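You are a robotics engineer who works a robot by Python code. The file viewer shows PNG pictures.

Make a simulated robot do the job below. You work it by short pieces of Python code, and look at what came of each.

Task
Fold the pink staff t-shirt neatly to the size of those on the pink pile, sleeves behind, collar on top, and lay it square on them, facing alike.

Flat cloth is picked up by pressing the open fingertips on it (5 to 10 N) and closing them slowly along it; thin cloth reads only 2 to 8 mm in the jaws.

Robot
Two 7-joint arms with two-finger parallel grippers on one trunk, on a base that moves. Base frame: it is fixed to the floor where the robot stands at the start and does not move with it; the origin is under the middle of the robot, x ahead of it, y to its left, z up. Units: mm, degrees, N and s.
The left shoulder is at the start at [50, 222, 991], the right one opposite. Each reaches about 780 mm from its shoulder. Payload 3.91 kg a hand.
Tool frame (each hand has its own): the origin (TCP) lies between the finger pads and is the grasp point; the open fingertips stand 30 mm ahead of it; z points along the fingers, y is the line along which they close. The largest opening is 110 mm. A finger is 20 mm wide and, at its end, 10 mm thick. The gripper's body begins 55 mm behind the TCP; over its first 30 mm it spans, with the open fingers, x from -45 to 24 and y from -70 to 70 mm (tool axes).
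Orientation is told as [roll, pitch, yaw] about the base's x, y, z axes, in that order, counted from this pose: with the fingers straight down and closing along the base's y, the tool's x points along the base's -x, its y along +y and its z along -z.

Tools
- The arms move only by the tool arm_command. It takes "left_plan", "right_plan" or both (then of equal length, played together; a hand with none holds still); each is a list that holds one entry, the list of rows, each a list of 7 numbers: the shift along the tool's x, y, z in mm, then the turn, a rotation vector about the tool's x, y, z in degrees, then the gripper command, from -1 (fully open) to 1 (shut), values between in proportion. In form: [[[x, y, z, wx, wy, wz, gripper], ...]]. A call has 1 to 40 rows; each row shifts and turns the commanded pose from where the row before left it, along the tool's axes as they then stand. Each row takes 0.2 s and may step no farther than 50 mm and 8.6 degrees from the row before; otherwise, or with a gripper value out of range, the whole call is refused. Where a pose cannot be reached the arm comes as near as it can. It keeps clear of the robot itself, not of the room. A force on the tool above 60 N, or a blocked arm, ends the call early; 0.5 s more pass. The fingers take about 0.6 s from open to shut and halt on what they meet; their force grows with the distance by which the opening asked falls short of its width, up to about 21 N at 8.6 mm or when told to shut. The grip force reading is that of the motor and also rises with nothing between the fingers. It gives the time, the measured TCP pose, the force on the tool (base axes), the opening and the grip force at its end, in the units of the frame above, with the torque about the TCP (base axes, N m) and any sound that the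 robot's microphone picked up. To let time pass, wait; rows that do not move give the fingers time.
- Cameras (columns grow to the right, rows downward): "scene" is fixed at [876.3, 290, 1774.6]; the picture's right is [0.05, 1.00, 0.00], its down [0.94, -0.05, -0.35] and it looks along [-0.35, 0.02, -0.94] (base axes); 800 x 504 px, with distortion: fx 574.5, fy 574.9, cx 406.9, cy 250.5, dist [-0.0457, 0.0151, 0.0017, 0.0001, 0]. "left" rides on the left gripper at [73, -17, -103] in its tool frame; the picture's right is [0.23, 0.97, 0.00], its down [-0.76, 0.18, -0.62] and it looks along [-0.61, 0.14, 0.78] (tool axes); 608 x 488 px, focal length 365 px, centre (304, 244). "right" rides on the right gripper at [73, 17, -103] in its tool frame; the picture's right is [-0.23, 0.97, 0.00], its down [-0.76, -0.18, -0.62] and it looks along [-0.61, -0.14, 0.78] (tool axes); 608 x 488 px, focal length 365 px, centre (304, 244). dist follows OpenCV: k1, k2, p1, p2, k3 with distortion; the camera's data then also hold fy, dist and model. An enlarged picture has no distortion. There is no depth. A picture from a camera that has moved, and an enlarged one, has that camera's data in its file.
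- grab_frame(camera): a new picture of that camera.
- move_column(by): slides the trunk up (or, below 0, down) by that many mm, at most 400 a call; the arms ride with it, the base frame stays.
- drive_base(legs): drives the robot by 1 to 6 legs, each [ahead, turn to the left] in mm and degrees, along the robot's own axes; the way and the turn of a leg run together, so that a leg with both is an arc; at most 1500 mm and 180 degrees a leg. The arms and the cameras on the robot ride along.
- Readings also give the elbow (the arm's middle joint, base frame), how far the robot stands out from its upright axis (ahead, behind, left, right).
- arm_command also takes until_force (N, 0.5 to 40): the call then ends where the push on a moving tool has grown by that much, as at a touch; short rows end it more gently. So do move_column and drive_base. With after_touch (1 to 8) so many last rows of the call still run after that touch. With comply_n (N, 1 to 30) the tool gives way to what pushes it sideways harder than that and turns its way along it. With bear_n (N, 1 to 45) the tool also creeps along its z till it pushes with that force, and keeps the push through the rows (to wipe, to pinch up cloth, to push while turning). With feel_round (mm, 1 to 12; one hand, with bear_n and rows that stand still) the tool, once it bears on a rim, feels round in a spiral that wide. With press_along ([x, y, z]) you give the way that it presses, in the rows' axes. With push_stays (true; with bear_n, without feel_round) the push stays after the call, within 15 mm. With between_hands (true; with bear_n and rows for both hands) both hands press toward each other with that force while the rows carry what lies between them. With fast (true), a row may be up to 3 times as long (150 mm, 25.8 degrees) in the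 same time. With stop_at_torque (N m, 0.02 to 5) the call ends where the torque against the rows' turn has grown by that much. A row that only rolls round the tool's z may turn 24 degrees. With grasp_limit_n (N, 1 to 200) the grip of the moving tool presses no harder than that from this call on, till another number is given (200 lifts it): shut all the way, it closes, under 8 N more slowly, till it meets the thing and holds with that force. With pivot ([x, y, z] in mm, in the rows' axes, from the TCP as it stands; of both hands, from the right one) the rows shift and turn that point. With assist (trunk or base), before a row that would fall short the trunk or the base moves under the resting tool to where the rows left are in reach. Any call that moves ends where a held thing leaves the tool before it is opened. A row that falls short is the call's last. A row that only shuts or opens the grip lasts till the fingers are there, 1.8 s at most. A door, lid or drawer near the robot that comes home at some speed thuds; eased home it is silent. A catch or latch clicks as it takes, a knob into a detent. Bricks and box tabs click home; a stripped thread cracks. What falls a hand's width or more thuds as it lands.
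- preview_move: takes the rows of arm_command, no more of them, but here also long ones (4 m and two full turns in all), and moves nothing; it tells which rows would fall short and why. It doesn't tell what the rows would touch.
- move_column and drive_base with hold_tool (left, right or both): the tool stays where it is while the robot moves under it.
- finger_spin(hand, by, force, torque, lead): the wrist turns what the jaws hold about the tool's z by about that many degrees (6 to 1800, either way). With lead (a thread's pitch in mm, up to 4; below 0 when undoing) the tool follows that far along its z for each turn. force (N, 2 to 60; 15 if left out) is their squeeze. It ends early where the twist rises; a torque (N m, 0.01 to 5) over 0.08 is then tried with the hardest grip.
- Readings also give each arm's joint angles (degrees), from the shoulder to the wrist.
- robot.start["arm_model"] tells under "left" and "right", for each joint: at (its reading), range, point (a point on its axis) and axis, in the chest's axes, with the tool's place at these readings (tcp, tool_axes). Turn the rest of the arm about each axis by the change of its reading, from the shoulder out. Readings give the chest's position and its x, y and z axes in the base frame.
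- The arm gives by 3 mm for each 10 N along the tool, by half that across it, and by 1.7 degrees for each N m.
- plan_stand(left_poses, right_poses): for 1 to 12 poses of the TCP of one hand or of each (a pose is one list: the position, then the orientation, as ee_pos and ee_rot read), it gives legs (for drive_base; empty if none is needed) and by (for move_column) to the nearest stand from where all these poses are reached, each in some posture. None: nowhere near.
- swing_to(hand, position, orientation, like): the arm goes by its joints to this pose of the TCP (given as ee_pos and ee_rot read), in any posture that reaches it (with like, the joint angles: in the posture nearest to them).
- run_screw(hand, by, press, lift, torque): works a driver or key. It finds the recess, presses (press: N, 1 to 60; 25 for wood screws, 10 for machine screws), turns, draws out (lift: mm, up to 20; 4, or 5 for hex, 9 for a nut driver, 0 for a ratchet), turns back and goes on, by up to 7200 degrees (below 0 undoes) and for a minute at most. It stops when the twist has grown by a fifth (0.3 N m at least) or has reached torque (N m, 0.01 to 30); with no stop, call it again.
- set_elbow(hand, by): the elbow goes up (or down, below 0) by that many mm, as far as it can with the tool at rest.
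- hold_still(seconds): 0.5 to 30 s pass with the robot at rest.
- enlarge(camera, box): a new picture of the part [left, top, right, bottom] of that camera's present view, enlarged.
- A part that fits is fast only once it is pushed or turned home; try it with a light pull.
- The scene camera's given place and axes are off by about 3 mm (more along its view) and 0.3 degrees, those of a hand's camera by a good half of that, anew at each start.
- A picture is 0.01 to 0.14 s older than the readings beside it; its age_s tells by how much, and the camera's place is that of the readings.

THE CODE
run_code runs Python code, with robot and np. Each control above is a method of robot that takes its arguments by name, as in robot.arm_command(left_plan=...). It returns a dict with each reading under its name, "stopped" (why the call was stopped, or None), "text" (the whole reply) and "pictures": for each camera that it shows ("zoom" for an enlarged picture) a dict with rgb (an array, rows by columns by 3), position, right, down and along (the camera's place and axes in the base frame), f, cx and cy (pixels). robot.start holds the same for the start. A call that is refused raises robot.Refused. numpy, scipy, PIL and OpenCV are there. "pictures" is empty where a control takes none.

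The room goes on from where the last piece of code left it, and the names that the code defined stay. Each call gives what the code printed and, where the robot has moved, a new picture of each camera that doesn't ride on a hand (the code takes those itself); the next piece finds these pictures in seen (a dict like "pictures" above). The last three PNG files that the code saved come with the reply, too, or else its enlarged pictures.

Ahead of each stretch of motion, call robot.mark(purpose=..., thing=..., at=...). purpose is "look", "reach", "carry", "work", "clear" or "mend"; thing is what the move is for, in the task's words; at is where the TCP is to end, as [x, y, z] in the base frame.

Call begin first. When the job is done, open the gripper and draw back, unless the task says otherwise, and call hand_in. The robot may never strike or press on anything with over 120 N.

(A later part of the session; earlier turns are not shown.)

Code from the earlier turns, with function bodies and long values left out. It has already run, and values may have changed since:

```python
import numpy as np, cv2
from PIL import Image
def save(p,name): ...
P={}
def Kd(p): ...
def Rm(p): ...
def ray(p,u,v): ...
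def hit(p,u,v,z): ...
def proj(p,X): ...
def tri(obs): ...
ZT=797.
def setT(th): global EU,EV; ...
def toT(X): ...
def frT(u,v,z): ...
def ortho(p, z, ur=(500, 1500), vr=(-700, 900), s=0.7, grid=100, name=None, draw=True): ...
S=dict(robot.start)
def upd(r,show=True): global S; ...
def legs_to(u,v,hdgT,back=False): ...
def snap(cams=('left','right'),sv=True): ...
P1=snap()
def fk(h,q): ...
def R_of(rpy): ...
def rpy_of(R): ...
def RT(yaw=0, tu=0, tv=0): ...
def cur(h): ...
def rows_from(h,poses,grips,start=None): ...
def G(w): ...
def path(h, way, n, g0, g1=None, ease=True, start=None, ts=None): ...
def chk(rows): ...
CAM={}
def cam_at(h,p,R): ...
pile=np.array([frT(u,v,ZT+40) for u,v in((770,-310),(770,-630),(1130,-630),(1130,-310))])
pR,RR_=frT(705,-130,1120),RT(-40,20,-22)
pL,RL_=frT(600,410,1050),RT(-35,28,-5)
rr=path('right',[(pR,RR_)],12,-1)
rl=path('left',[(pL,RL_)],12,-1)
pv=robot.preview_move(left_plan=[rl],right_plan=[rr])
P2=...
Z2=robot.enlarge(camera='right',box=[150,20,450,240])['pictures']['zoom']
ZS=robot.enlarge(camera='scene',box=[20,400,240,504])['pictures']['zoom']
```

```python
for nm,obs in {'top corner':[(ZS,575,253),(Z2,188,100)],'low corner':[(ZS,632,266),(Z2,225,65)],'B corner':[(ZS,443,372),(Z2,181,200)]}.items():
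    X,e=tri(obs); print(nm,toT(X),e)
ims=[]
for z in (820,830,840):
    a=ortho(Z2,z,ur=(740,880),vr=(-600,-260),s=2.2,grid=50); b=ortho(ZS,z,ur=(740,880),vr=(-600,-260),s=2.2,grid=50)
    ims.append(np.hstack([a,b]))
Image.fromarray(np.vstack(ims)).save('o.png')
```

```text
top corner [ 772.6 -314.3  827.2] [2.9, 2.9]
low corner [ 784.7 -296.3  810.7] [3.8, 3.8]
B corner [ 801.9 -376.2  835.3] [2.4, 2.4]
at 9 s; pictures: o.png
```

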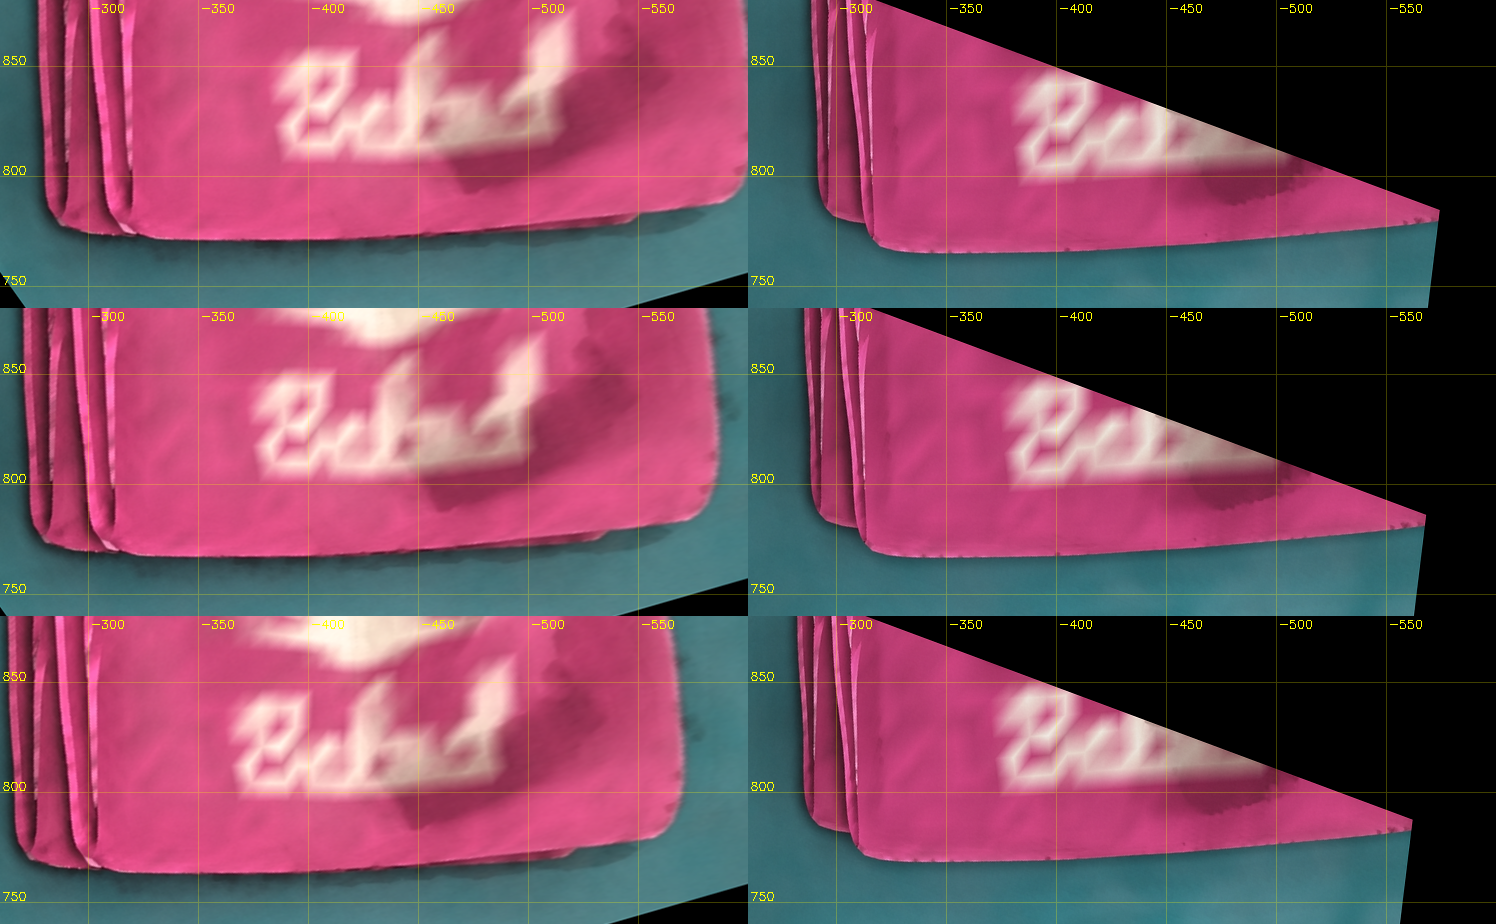

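```python
def both(rl=None,rr=None,show=True,**kw):
    a={}
    if rl is not None: a['left_plan']=[rl]
    if rr is not None: a['right_plan']=[rr]
    pv=robot.preview_move(**a)
    if 'every row is in reach' not in pv['text']:
        print('NOT RUN:',pv['text']); return None
    return upd(robot.arm_command(**a,**kw),show)
W0=42
pL=frT(636,405,ZT+40); pR=frT(753,-102,ZT+40)
rl=path('left',[(frT(634,405,ZT+110),RT(-88)),(pL,RT(-90))],13,-1,G(W0))
rr=path('right',[(frT(750,-103,ZT+110),RT(-88)),(pR,RT(-90))],13,-1,G(W0))
print(chk(rl),chk(rr))
robot.mark(purpose='reach',thing='pink staff t-shirt (near sleeve and hem corner)',at=list(pL))
both(rl,rr)
P3=snap()
```

```text
(27.9, 6.8) (28.5, 6.4)
t 11.7 stopped: None
  left T [635.6 405.1 837.3] rot [0.2, 0.0, -72.7] F [-1.1, 0.4, -0.8] w 42.2 g 0.0 q [-51.4, 136.4, 39.0, 91.6, 118.1, -69.4, -59.7] elb [ 391.  529. 1119.]
  right T [ 752.7 -102.1  837.9] rot [0.2, 0.0, -72.5] F [-0.2, -0.3, 1.2] w 42.1 g 0.0 q [106.8, 19.9, -122.9, 49.8, -60.3, 80.7, -67.1] elb [ 482.1 -196.9 1063. ]
  base T [152.1 108.4] hdg 0.2 chest z 991.3 out [650.0, 290.0, 490.0, 380.0]
at 12 s; pictures: scene, left.png, right.png
```

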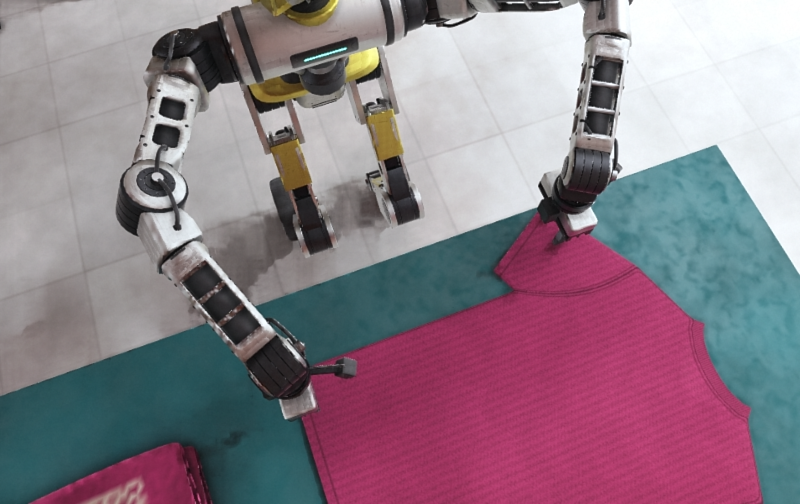

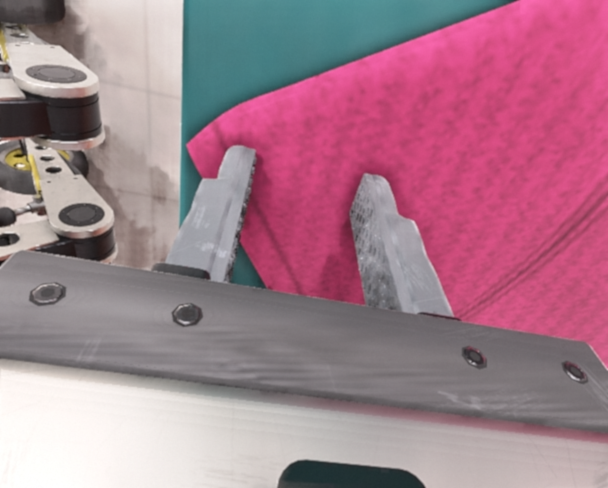

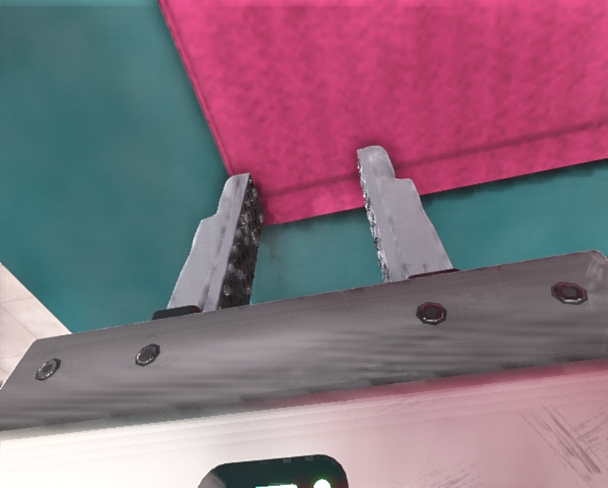

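```python
for nm,(u,v) in {'side1':(158,0),'side2':(229,172),'hem1':(270,224),'hem2':(607,160)}.items(): print('R',nm,toT(hit(P3['right'],u,v,ZT+3)))
for nm,(u,v) in {'cuff top':(186,146),'top1':(238,103),'top2':(520,0),'cuff':(265,287),'tab':(184,10)}.items(): print('L',nm,toT(hit(P3['left'],u,v,ZT+3)))
def overlay(p,h,name,z=ZT+3):
    im=p['rgb'].copy(); pos,R=cur(h); w=S[h+'_width']
    for s in(-1,1):
        c=[pos+R@np.array([x,s*(w/2+y),30]) for x,y in((-10,0),(10,0),(10,10),(-10,10))]
        c2=[np.r_[k[:2],z] for k in c]
        cv2.polylines(im,[proj(p,c).round().astype(np.int32)],True,(0,0,255),1)
        cv2.polylines(im,[proj(p,c2).round().astype(np.int32)],True,(255,255,0),1)
    Image.fromarray(im).save(name)
overlay(P3['left'],'left','a.png'); overlay(P3['right'],'right','b.png')
```

```text
R side1 [721.3 -29.9 800. ]
R side2 [722.  -93.3 800. ]
R hem1 [ 731.4 -123.5  800. ]
R hem2 [ 878.9 -124.5  800. ]
L cuff top [586.5 407.  800. ]
L top1 [605.1 428.8 800. ]
L top2 [690.1 481.5 800. ]
L cuff [630.6 333.9 800. ]
L tab [584.6 454.5 800. ]
at 12 s; pictures: a.png, b.png
```

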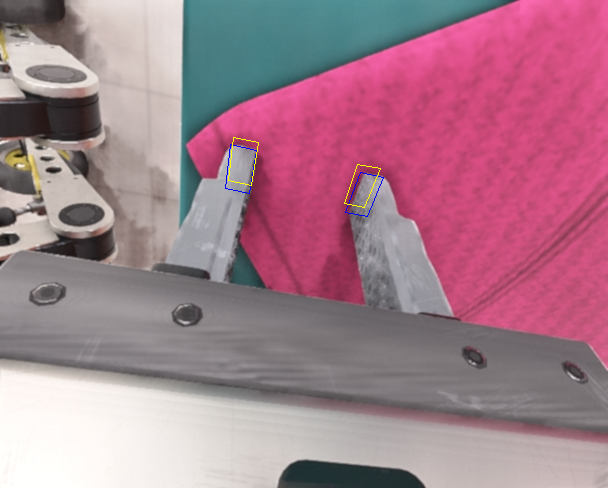

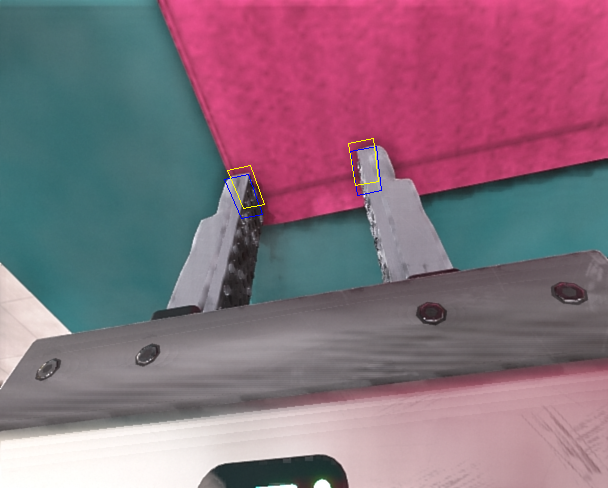

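```python
def pinch_rows(w0,step=4,pre=6,dy=0.):
    rows=[[0,0,0,0,0,0,G(w0)] for _ in range(pre)]
    ws=list(np.arange(w0-step,9,-step)); wp=w0
    for w in ws:
        rows.append([0,dy*(wp-w)/2,0,0,0,0,G(w)]); wp=w
    rows+=[[0,0,0,0,0,0,1.0] for _ in range(3)]
    return [[float(x) for x in r] for r in rows]
rl=pinch_rows(W0); rr=pinch_rows(W0)
robot.mark(purpose='reach',thing='pink staff t-shirt (pinch sleeve and hem corner)',at=list(frT(636,405,ZT+31)))
r=upd(robot.arm_command(left_plan=[rl],right_plan=[rr],bear_n=7)); print(r['text'])
P4=snap()
```

```text
t 16.6 stopped: None
  left T [636.4 404.3 832.1] rot [0.2, -0.1, -72.9] F [-2.9, 1.9, 9.1] w 4.2 g 20.9 q [-52.4, 136.7, 39.1, 91.3, 117.9, -68.8, -59.8] elb [ 393.8  528.1 1116. ]
  right T [ 753.1 -101.5  832.6] rot [0.5, -0.2, -72.5] F [-0.7, 0.9, 7.1] w 4.6 g 21.0 q [106.2, 19.8, -122.8, 49.9, -60.9, 80.1, -66.9] elb [ 483.4 -196.3 1060. ]
  base T [152.  108.5] hdg 0.2 chest z 991.3 out [650.0, 290.0, 490.0, 380.0]
time_s: 16.6
left_ee_pos: [485.6, 576.8, 832.1]
left_ee_rot: [0.2, -0.1, -72.9]
left_wrist_force: [-2.9, 1.9, 9.1]
left_mean force: [-1.34, 0.66, 6.33]
left_moment: [0.08, -0.31, 0.06]
left_width: 4.2
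left_grasp_force: 20.9
left_joint angles: [-52.4, 136.7, 39.1, 91.3, 117.9, -68.8, -59.8]
left_elbow: [217.0, 622.0, 1116.0]
right_ee_pos: [748.8, 129.4, 832.6]
right_ee_rot: [0.5, -0.2, -72.5]
right_wrist_force: [-0.7, 0.9, 7.1]
right_mean force: [0.18, 0.2, 6.18]
right_moment: [-0.2, -0.22, 0.01]
right_width: 4.6
right_grasp_force: 21.0
right_joint angles: [106.2, 19.8, -122.8, 49.9, -60.9, 80.1, -66.9]
right_elbow: [520.0, -42.0, 1060.0]
left joints allow a turn about the tool's z of: [110.0, -240.0]
right joints allow a turn about the tool's z of: [240.0, -100.0]
trunk travel left (down, up): [-233.0, 249.0]
robot x, y, heading: [112.4, 149.1, 17.7]
stands out: [650.0, 290.0, 490.0, 380.0]
chest position: [114.4, 151.9, 991.3]
chest axes: [[0.9539, 0.3001, 0.0014], [-0.3001, 0.9539, 0.0002], [-0.0012, -0.0006, 1.0]]
at 17 s; pictures: scene, left.png, right.png
```

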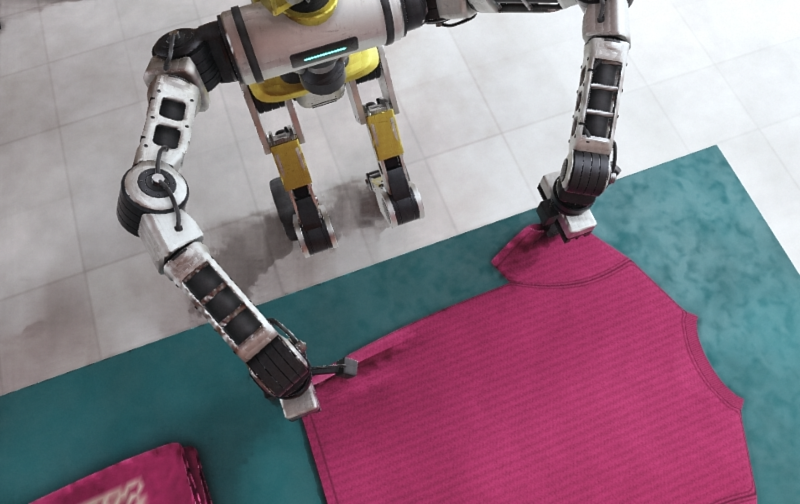

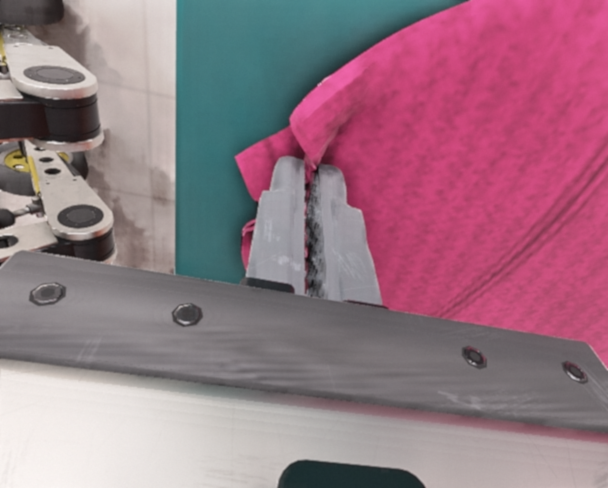

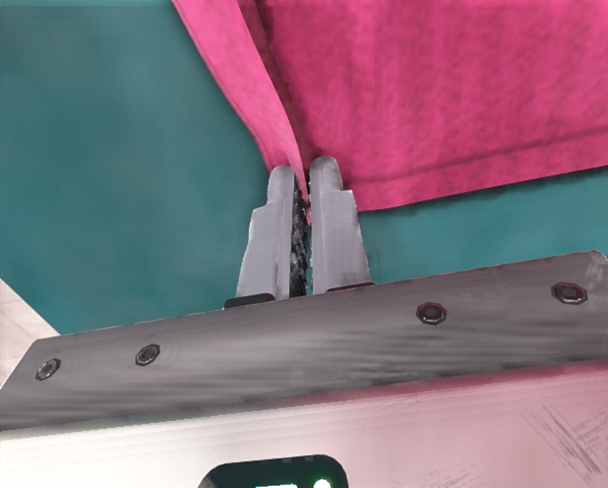

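```python
ZT=800.
rl=path('left',[(frT(615,404,852),RT(-90)),(frT(440,405,862),RT(-90))],13,1)
rr=path('right',[(frT(732,-102,852),RT(-90)),(frT(557,-103,862),RT(-90))],13,1)
print(chk(rl),chk(rr))
robot.mark(purpose='work',thing='pink staff t-shirt (draw it within reach)',at=list(frT(440,405,862)))
both(rl,rr)
P5=snap(('scene','left','right'),sv=False)
ortho(P5['scene'],ZT+2,ur=(350,1250),vr=(-400,800),s=0.9,grid=50,name='o.png'); save(P5['left'],'left.png'); save(P5['right'],'right.png')
```

```text
(19.0, 0.2) (19.0, 0.2)
t 19.9 stopped: None
  left T [440.  404.7 858.4] rot [-0.2, 0.1, -72.4] F [-1.2, -0.4, -0.1] w 4.1 g 21.7 q [-15.4, 105.5, 24.2, 137.0, 106.3, -84.8, -38.4] elb [ 246.8  617.4 1070. ]
  right T [ 557.3 -103.7  859.9] rot [-0.2, 0.0, -72.4] F [-0.3, -0.8, 0.1] w 4.4 g 21.2 q [126.5, 48.7, -123.5, 112.8, -69.7, 77.5, -35.2] elb [ 380.2 -324.2 1106. ]
  base T [152.1 108.4] hdg 0.2 chest z 990.5 out [460.0, 290.0, 580.0, 510.0]
at 20 s; pictures: scene, o.png, left.png, right.png
```

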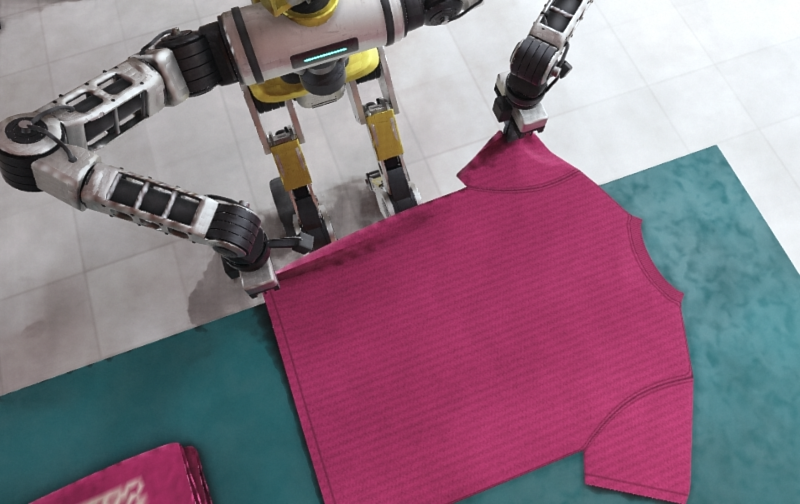

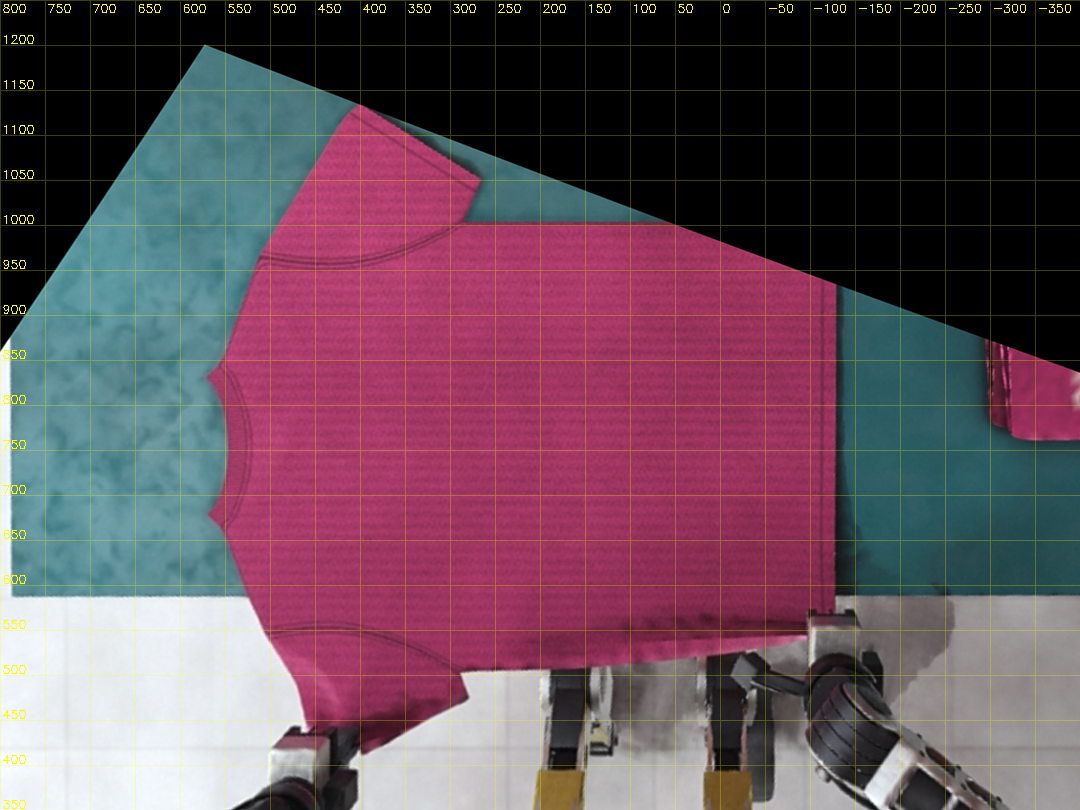

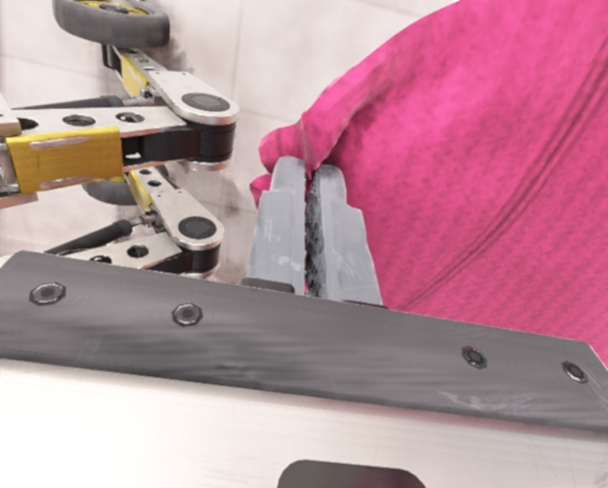

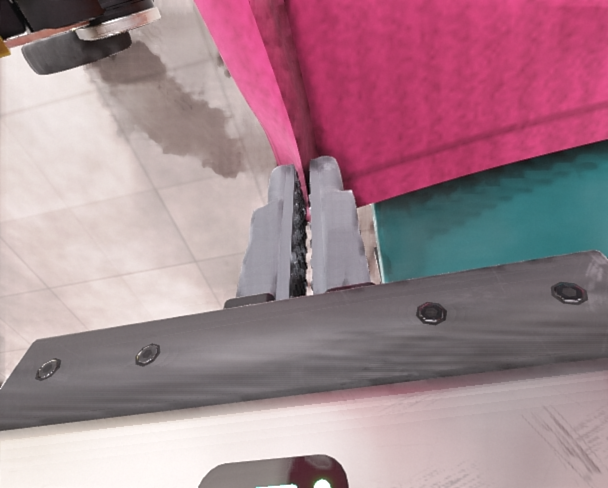

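```python
ZB=robot.enlarge(camera='scene',box=[220,20,420,146])['pictures']['zoom']; save(ZB,'z1.png')
a=Image.fromarray(P['scene']['rgb']).crop((170,0,370,126)).resize((800,504),Image.BICUBIC); a.save('z2.png')
# draw body-frame reference lines on the zoom
im=ZB['rgb'].copy(); cp=np.array(S['chest position']); A=np.array(S['chest axes'])
for z,col in((800,(255,0,0)),(750,(0,255,0)),(850,(0,0,255))):
    for x in (100,150):
        pts=[cp*[1,1,0]+A[0]*x+A[1]*y+[0,0,z] for y in(-130,0,130)]
        q=proj(ZB,pts).round().astype(np.int32); cv2.polylines(im,[q],False,col,1); cv2.circle(im,tuple(int(k) for k in q[1]),3,col,-1)
Image.fromarray(im).save('z3.png')
```

```text
at 20 s; pictures: z1.png, z2.png, z3.png
```

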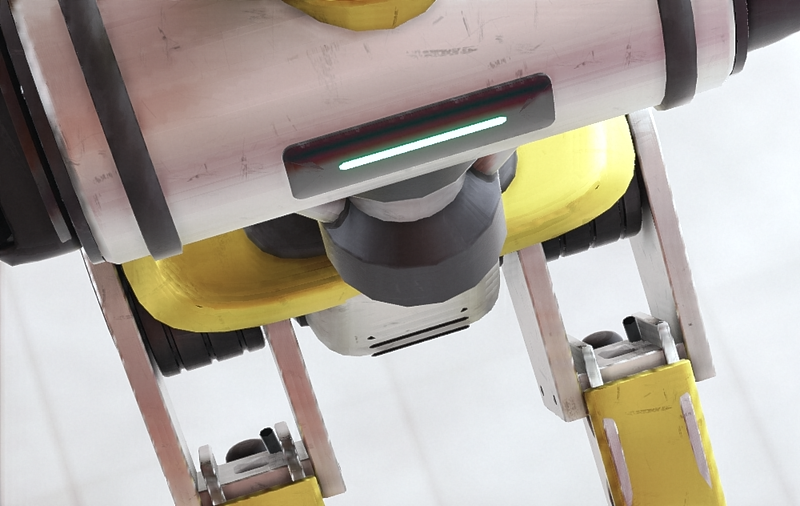

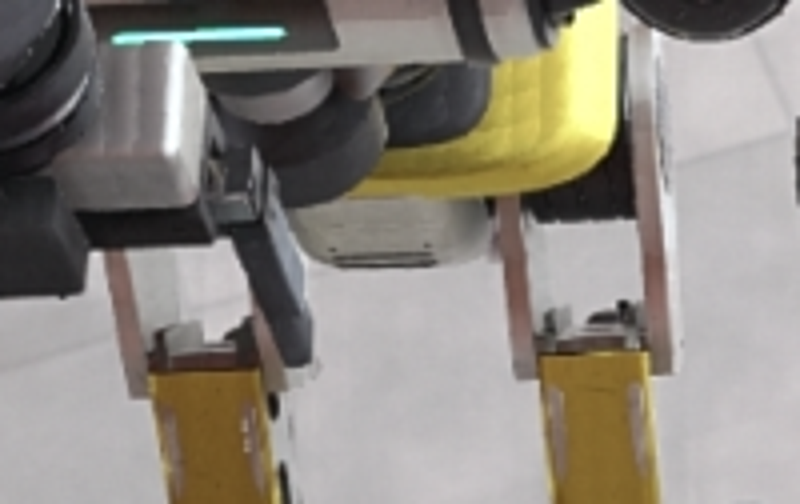

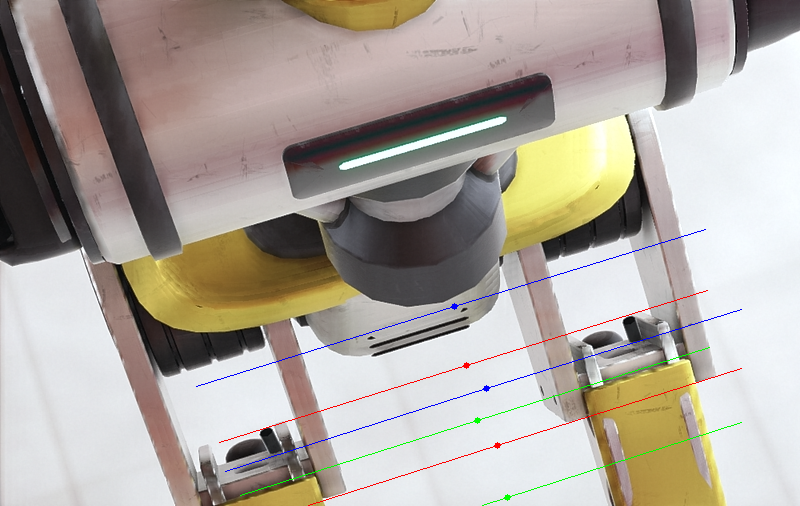

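```python
def body_plane(p,u,v,y=0):
    o,r=ray(p,u,v); cp=np.array(S['chest position'])*[1,1,0]; A=np.array(S['chest axes'])
    ob=A@(o-cp); rb=A@r; return ob+rb*(y-ob[1])/rb[1]
for nm,(u,v) in {'white':(421,342),'waist':(430,303),'led':(423,143)}.items(): print(nm,body_plane(ZB,u,v))
def body_sym(p,l,r_):
    cp=np.array(S['chest position'])*[1,1,0]; A=np.array(S['chest axes'])
    best=[]
    for y in range(20,260):
        a=body_plane(p,*l,y=y); b=body_plane(p,*r_,y=-y); best.append((np.linalg.norm((a-b)[[0,2]]),y,a))
    return min(best,key=lambda t:t[0])
print('thigh plate outer',body_sym(ZB,(690,362),(208,506)))
print('thigh plate inner',body_sym(ZB,(585,390),(318,477)))
print('hip',body_sym(ZB,(640,232),(165,375)))
print('yellow corner',body_sym(ZB,(620,200),(165,325)))
def tcp_from_tip(u,v,z,R): return frT(u,v,z)-30*R[:,2]
def arc_way(f,Rr,v,ths,tilts,h0,k=0.85,sgn=1,yaw=-90,dv=None):
    out=[]
    for i,(th,ti) in enumerate(zip(ths,tilts)):
        R=RT(yaw,ti); t=np.radians(th)
        out.append((tcp_from_tip(f-sgn*Rr*np.cos(t),v+(dv[i] if dv else 0),ZT+h0+k*Rr*np.sin(t),R),R))
    return out
wl=arc_way(612,172,405,[25,50,80,105],[0,0,-5,-12],12,0.82); wr=arc_way(612,55,-103,[35,55,80,105],[0,0,-5,-12],14,0.8)
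for w in wl+wr: print(toT(w[0]))
ts=[0,1,2,3,4]
rl=path('left',wl,12,1,ts=ts); rr=path('right',wr,12,1,ts=ts); print(chk(rl),chk(rr))
print(robot.preview_move(left_plan=[rl],right_plan=[rr])['text'])
```

```text
white [-71.1   0.  587.9]
waist [ 11.8   0.  736.8]
led [104.1   0.  973.4]
thigh plate outer (np.float64(8.129413726123564), 156, array([-13.4, 156. , 566.1]))
thigh plate inner (np.float64(45.80058622455761), 87, array([-15.4,  87. , 568.5]))
hip (np.float64(5.587540299009285), 155, array([-102.4,  155. ,  586.2]))
yellow corner (np.float64(7.6211272153150595), 144, array([-103.9,  144. ,  620.8]))
[456.1 405.  901.6]
[501.4 405.  950. ]
[584.7 405.  980.8]
[662.8 405.  977.6]
[ 566.9 -103.   869.2]
[ 580.5 -103.   880. ]
[ 605.1 -103.   887.2]
[ 632.5 -103.   885.8]
(37.6, 2.3) (10.8, 2.3)
every row is in reach
at 20 s; pictures: scene
```

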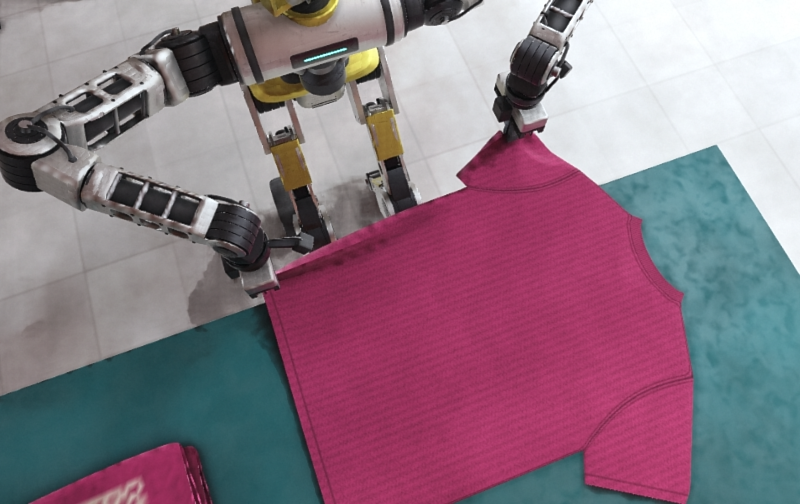

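```python
robot.mark(purpose='work',thing='pink staff t-shirt (fold near side)',at=list(wl[-1][0]))
both(rl,rr)
def look(name='o.png',z=None,ur=(450,1200),vr=(-400,700),s=1.0,hands=True):
    p=snap(('scene','left','right') if hands else ('scene',),sv=False)
    ortho(p['scene'],ZT+3 if z is None else z,ur=ur,vr=vr,s=s,grid=50,name=name)
    if hands: Image.fromarray(np.hstack([p['left']['rgb'],p['right']['rgb']])).save('hands.png')
    return p
P6=look()
```

```text
t 23.3 stopped: None
  left T [663.  405.4 977.5] rot [-11.8, -0.2, -72.5] F [-0.5, -0.5, -1.4] w 4.1 g 21.2 q [-56.5, 146.5, 59.3, 58.6, 122.9, -106.9, -70.1] elb [ 426.5  482.1 1124.9]
  right T [ 632.7 -102.5  885.3] rot [-12.2, 0.5, -72.5] F [-1.3, 0.7, -0.7] w 4.3 g 20.9 q [118.4, 34.2, -120.4, 80.1, -56.8, 91.1, -52.8] elb [ 435.5 -265.1 1104. ]
  base T [152.  108.5] hdg 0.2 chest z 991.1 out [600.0, 290.0, 440.0, 450.0]
at 24 s; pictures: scene, o.png, hands.png
```

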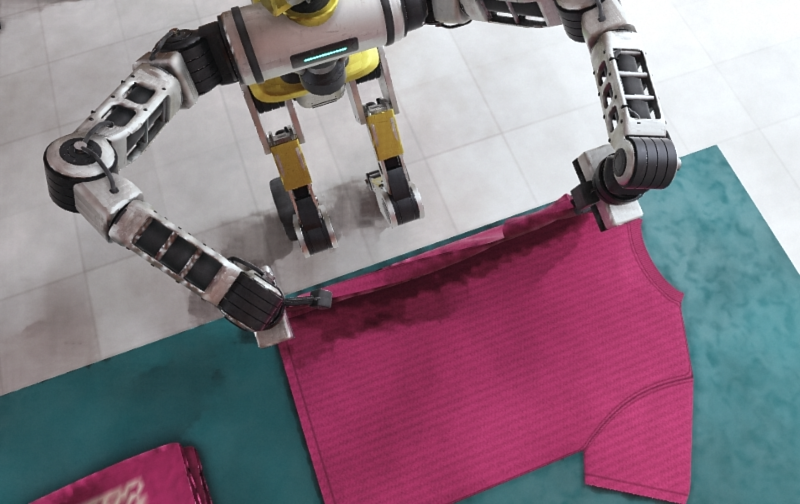

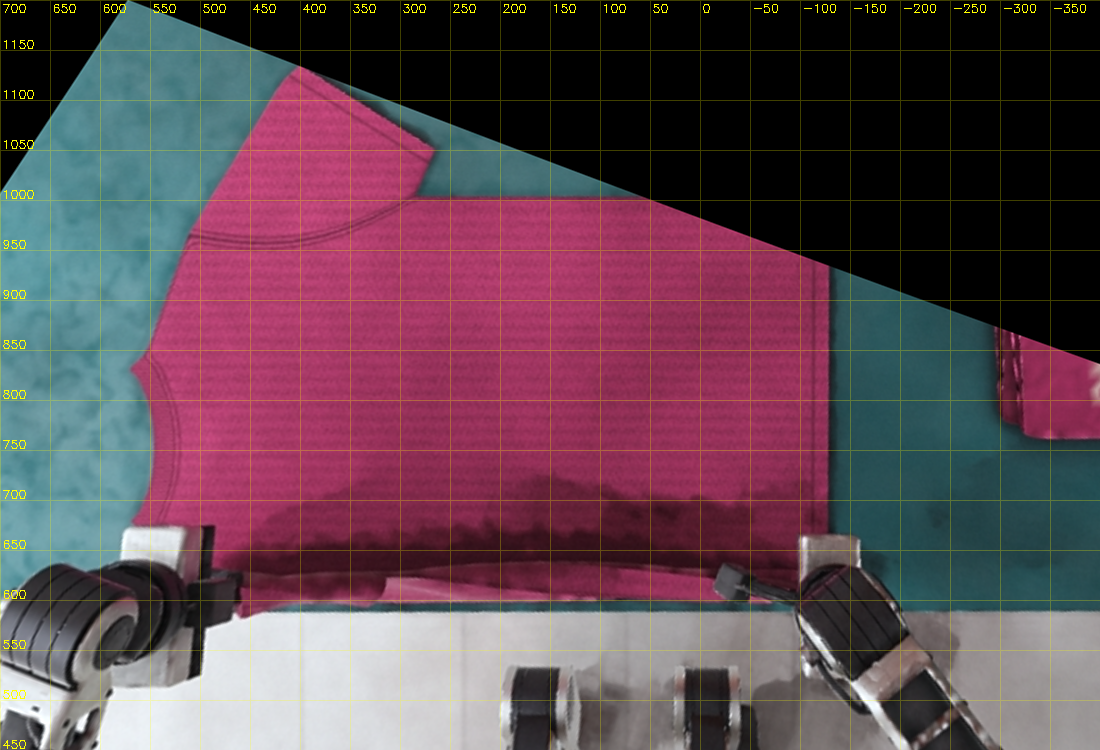

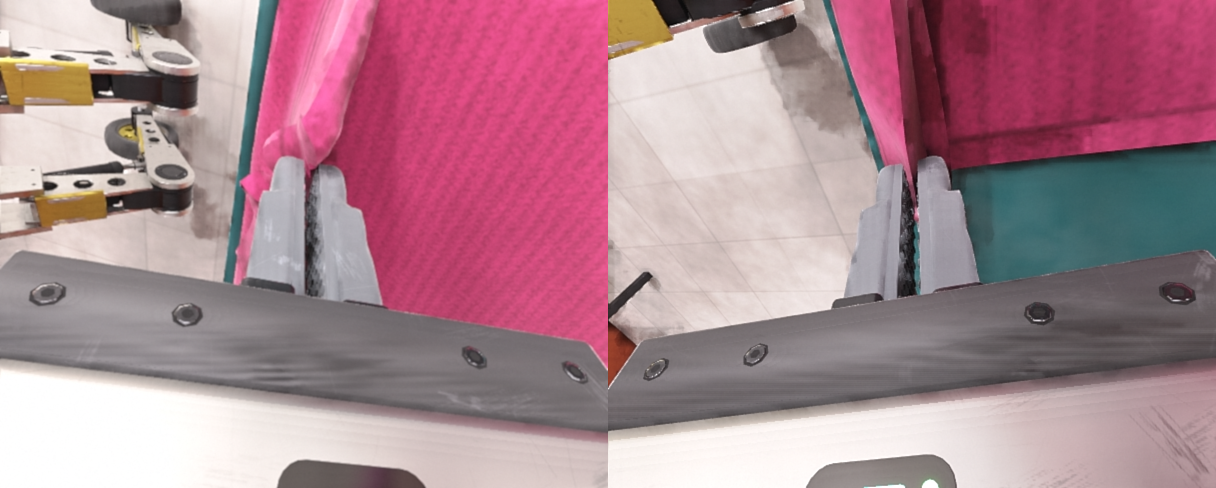

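```python
robot.mark(purpose='work',thing='pink staff t-shirt (fold near side)',at=list(S['left_ee_pos']))
r=upd(robot.drive_base(legs=[[250,0]],hold_tool='both'))
def wayfold(pts,v,yaw=-90):
    out=[]
    for i,(u,h,ti) in enumerate(pts):
        R=RT(yaw,ti); vv=v[i] if hasattr(v,'__len__') else v
        out.append((tcp_from_tip(u,vv,ZT+h,R),R))
    return out
wl=wayfold([(715,115,-25),(760,68,-38),(780,28,-48)],405); wr=wayfold([(642,48,-25),(655,36,-38),(663,24,-48)],-103)
ts=[0,1,2,3]
rl=path('left',wl,11,1,ts=ts); rr=path('right',wr,11,1,ts=ts); print(chk(rl),chk(rr))
print(robot.preview_move(left_plan=[rl],right_plan=[rr])['text'])
```

```text
t 29.4 stopped: None
  left T [659.9 404.5 977.5] rot [-12.2, 0.0, -72.6] F [-1.4, -0.3, -1.9] w 4.1 g 21.1 q [-27.5, 108.3, 59.0, 124.0, 131.2, -111.6, -35.7] elb [ 513.6  608.8 1083. ]
  right T [ 628.5 -103.8  885.5] rot [-12.1, 0.4, -72.7] F [-0.7, 0.1, 0.1] w 4.3 g 20.9 q [139.7, 62.9, -121.7, 141.3, -54.5, 86.7, -20.3] elb [ 555.5 -370.  1098. ]
  base T [400.7 109.3] hdg -0.3 chest z 990.3 out [350.0, 290.0, 570.0, 540.0]
(25.2, 4.3) (8.4, 4.3)
every row is in reach
at 30 s; pictures: scene
```

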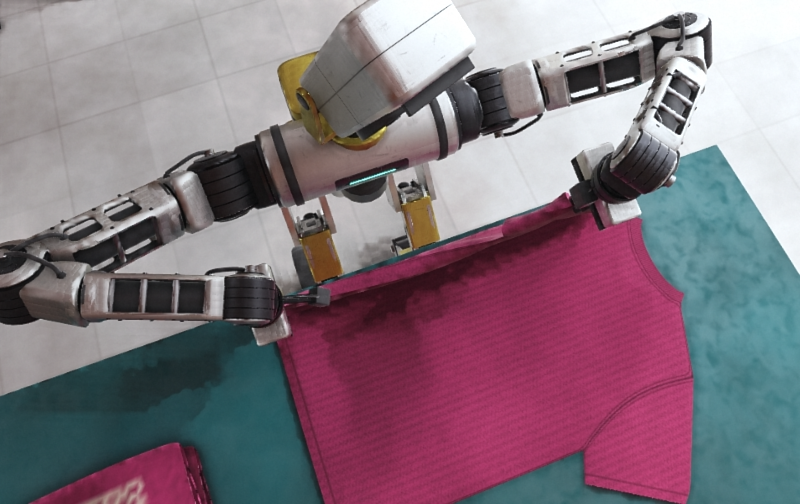

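```python
robot.mark(purpose='work',thing='pink staff t-shirt (fold near side)',at=list(wl[-1][0]))
both(rl,rr)
P7=look()
```

```text
t 32.5 stopped: None
  left T [801.9 404.4 848.5] rot [-47.9, 0.1, -72.6] F [-0.2, 0.6, -2.4] w 3.8 g 21.3 q [-66.6, 144.3, 43.7, 72.6, 138.0, -111.9, -67.0] elb [ 688.2  494.1 1077. ]
  right T [ 685.3 -103.   844.5] rot [-47.9, -0.1, -72.4] F [-1.6, 0.8, -0.7] w 4.2 g 20.2 q [115.3, 45.1, -126.3, 108.3, -40.0, 98.4, -39.7] elb [ 656.7 -311.7 1075.1]
  base T [400.7 109.3] hdg -0.3 chest z 990.9 out [600.0, 290.0, 460.0, 500.0]
at 33 s; pictures: scene, o.png, hands.png
```

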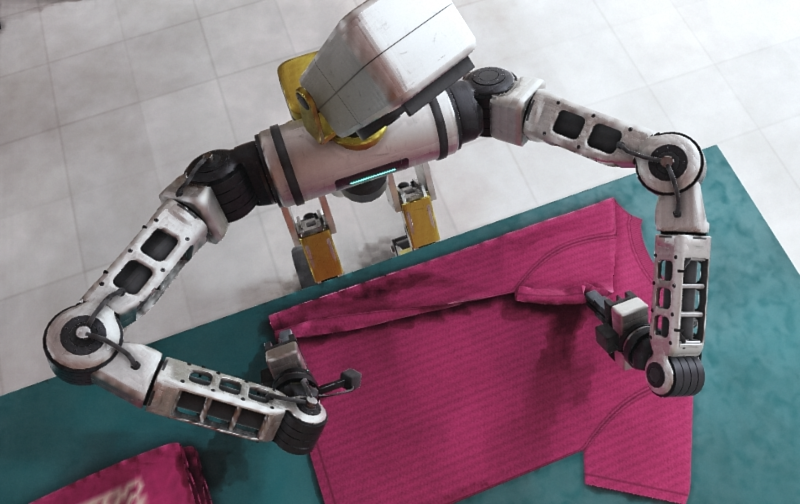

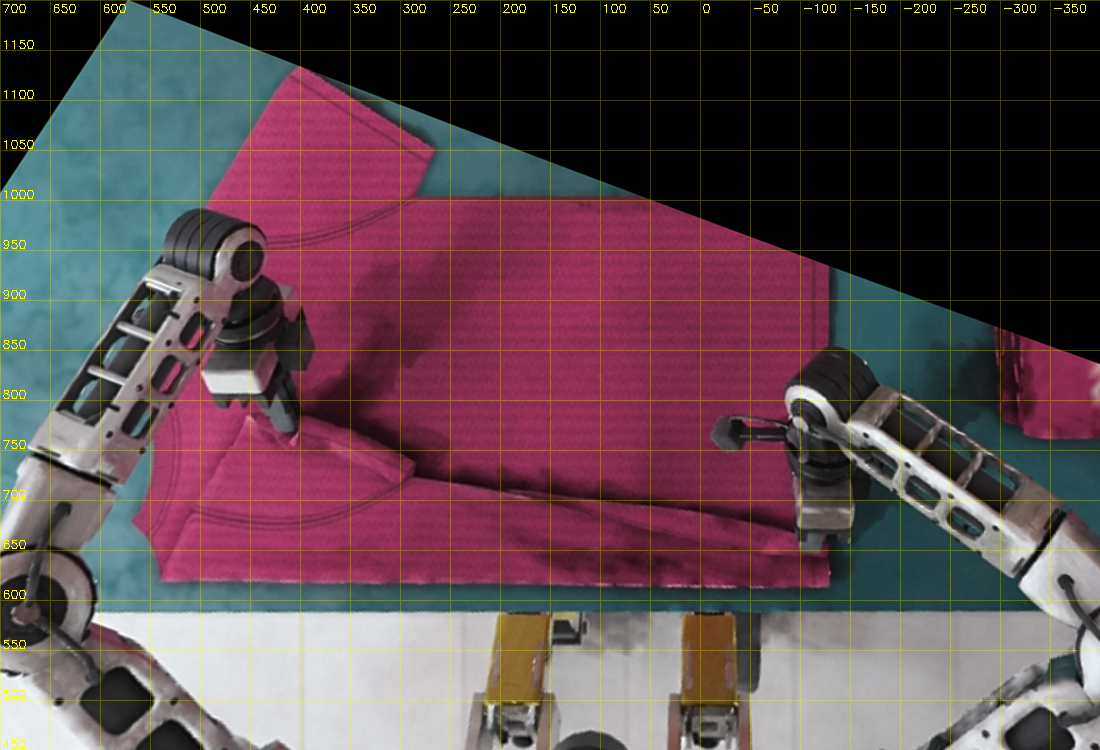

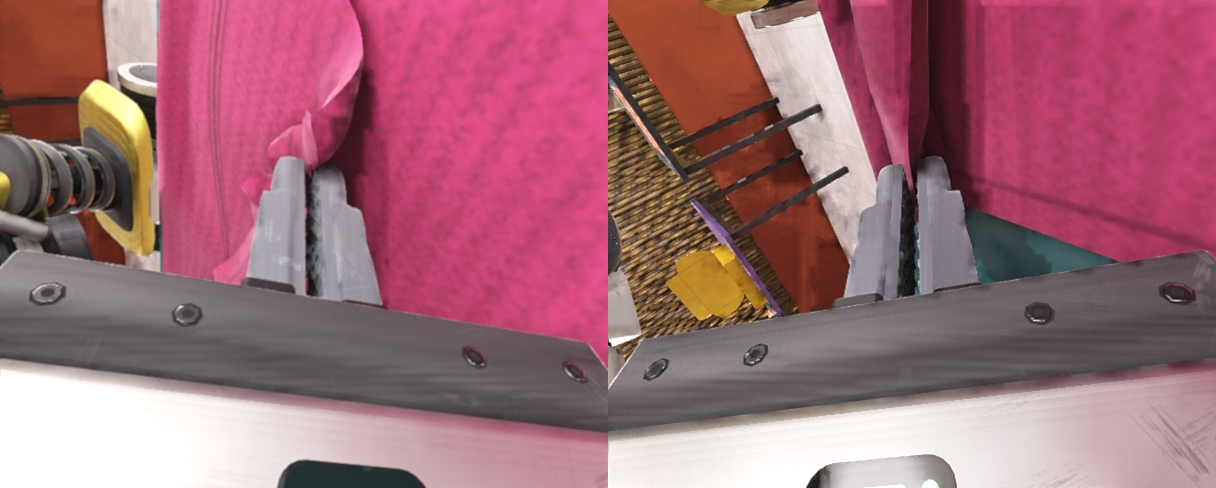

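```python
def tip(h):
    p,R=cur(h); return toT(p+30*R[:,2])
print(tip('left'),tip('right'))
wl=wayfold([(783,32,-47),(800,36,-44)],404.5); wr=wayfold([(666,30,-48),(683,34,-46)],-103)
rl=path('left',wl,6,1,G(48),ts=[0,1,2],ease=False); rr=path('right',wr,6,1,G(48),ts=[0,1,2],ease=False)
for rows in (rl,rr):
    for row,w in zip(rows,(16,26,36,44,48,48)): row[6]=G(w)
robot.mark(purpose='clear',thing='pink staff t-shirt (near side)',at=list(wl[-1][0]))
both(rl,rr)
P8=look()
```

```text
[779.6 404.5 828.4] [ 663.  -103.1  824.4]
t 34.7 stopped: None
  left T [821.8 405.4 856.9] rot [-44.0, -0.1, -72.5] F [-0.8, -1.2, -2.4] w 47.9 g 0.0 q [-66.1, 145.7, 44.7, 68.6, 136.9, -111.8, -68.7] elb [ 690.5  488.1 1080. ]
  right T [ 705.3 -102.9  854.5] rot [-46.3, -0.1, -72.5] F [-1.2, 1.3, 0.7] w 48.1 g 0.0 q [116.8, 43.2, -126.3, 104.3, -39.3, 100.0, -41.5] elb [ 660.1 -304.3 1082. ]
  base T [400.8 109.2] hdg -0.3 chest z 989.9 out [610.0, 290.0, 450.0, 490.0]
at 35 s; pictures: scene, o.png, hands.png
```

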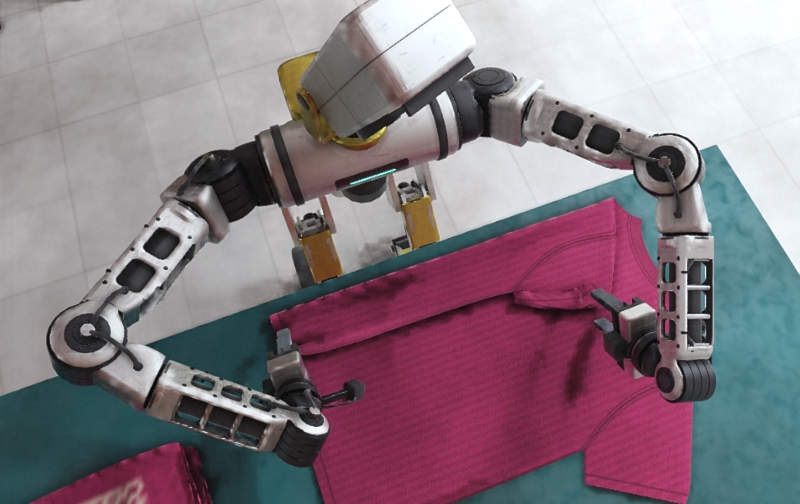

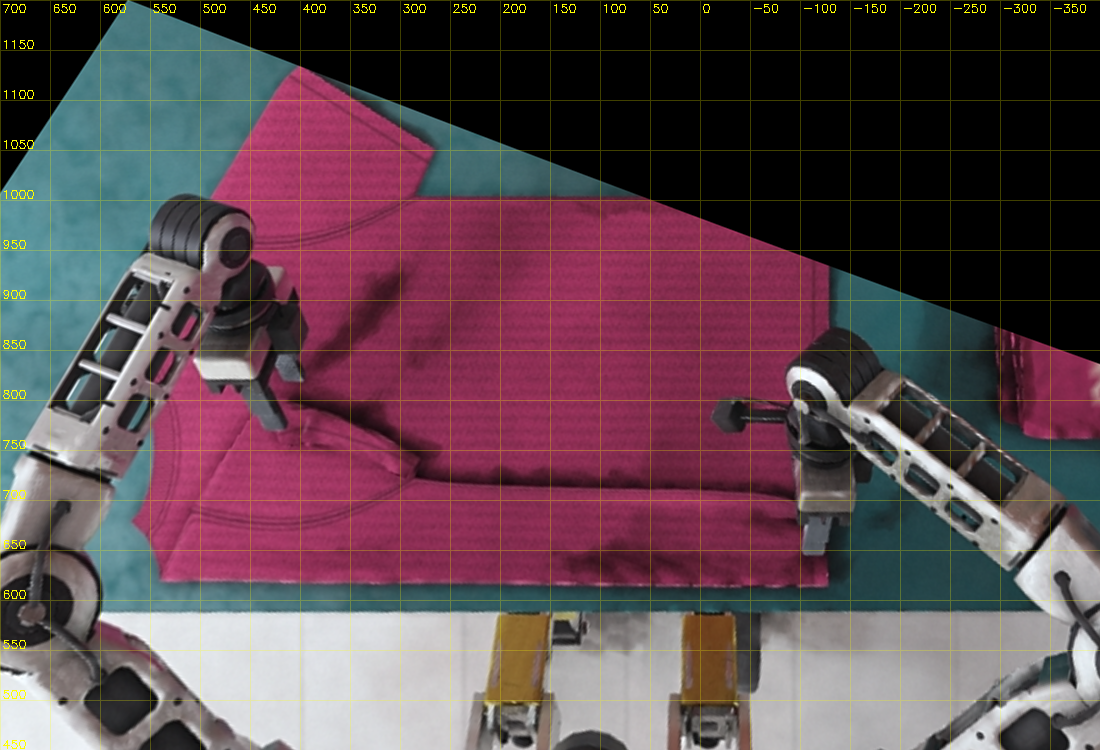

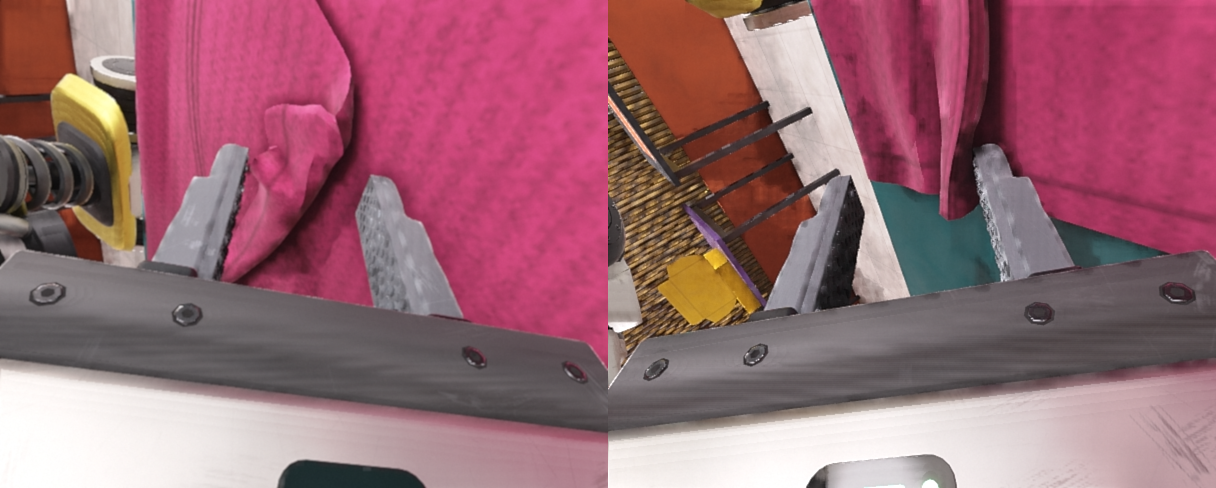

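```python
ZA=robot.enlarge(camera='scene',box=[500,250,640,338])['pictures']['zoom']; save(ZA,'z1.png')
ZL=robot.enlarge(camera='left',box=[170,40,420,300])['pictures']['zoom']; save(ZL,'z2.png')
ZR=robot.enlarge(camera='right',box=[230,60,430,260])['pictures']['zoom']; save(ZR,'z3.png')
```

```text
at 35 s; pictures: z1.png, z2.png, z3.png
```

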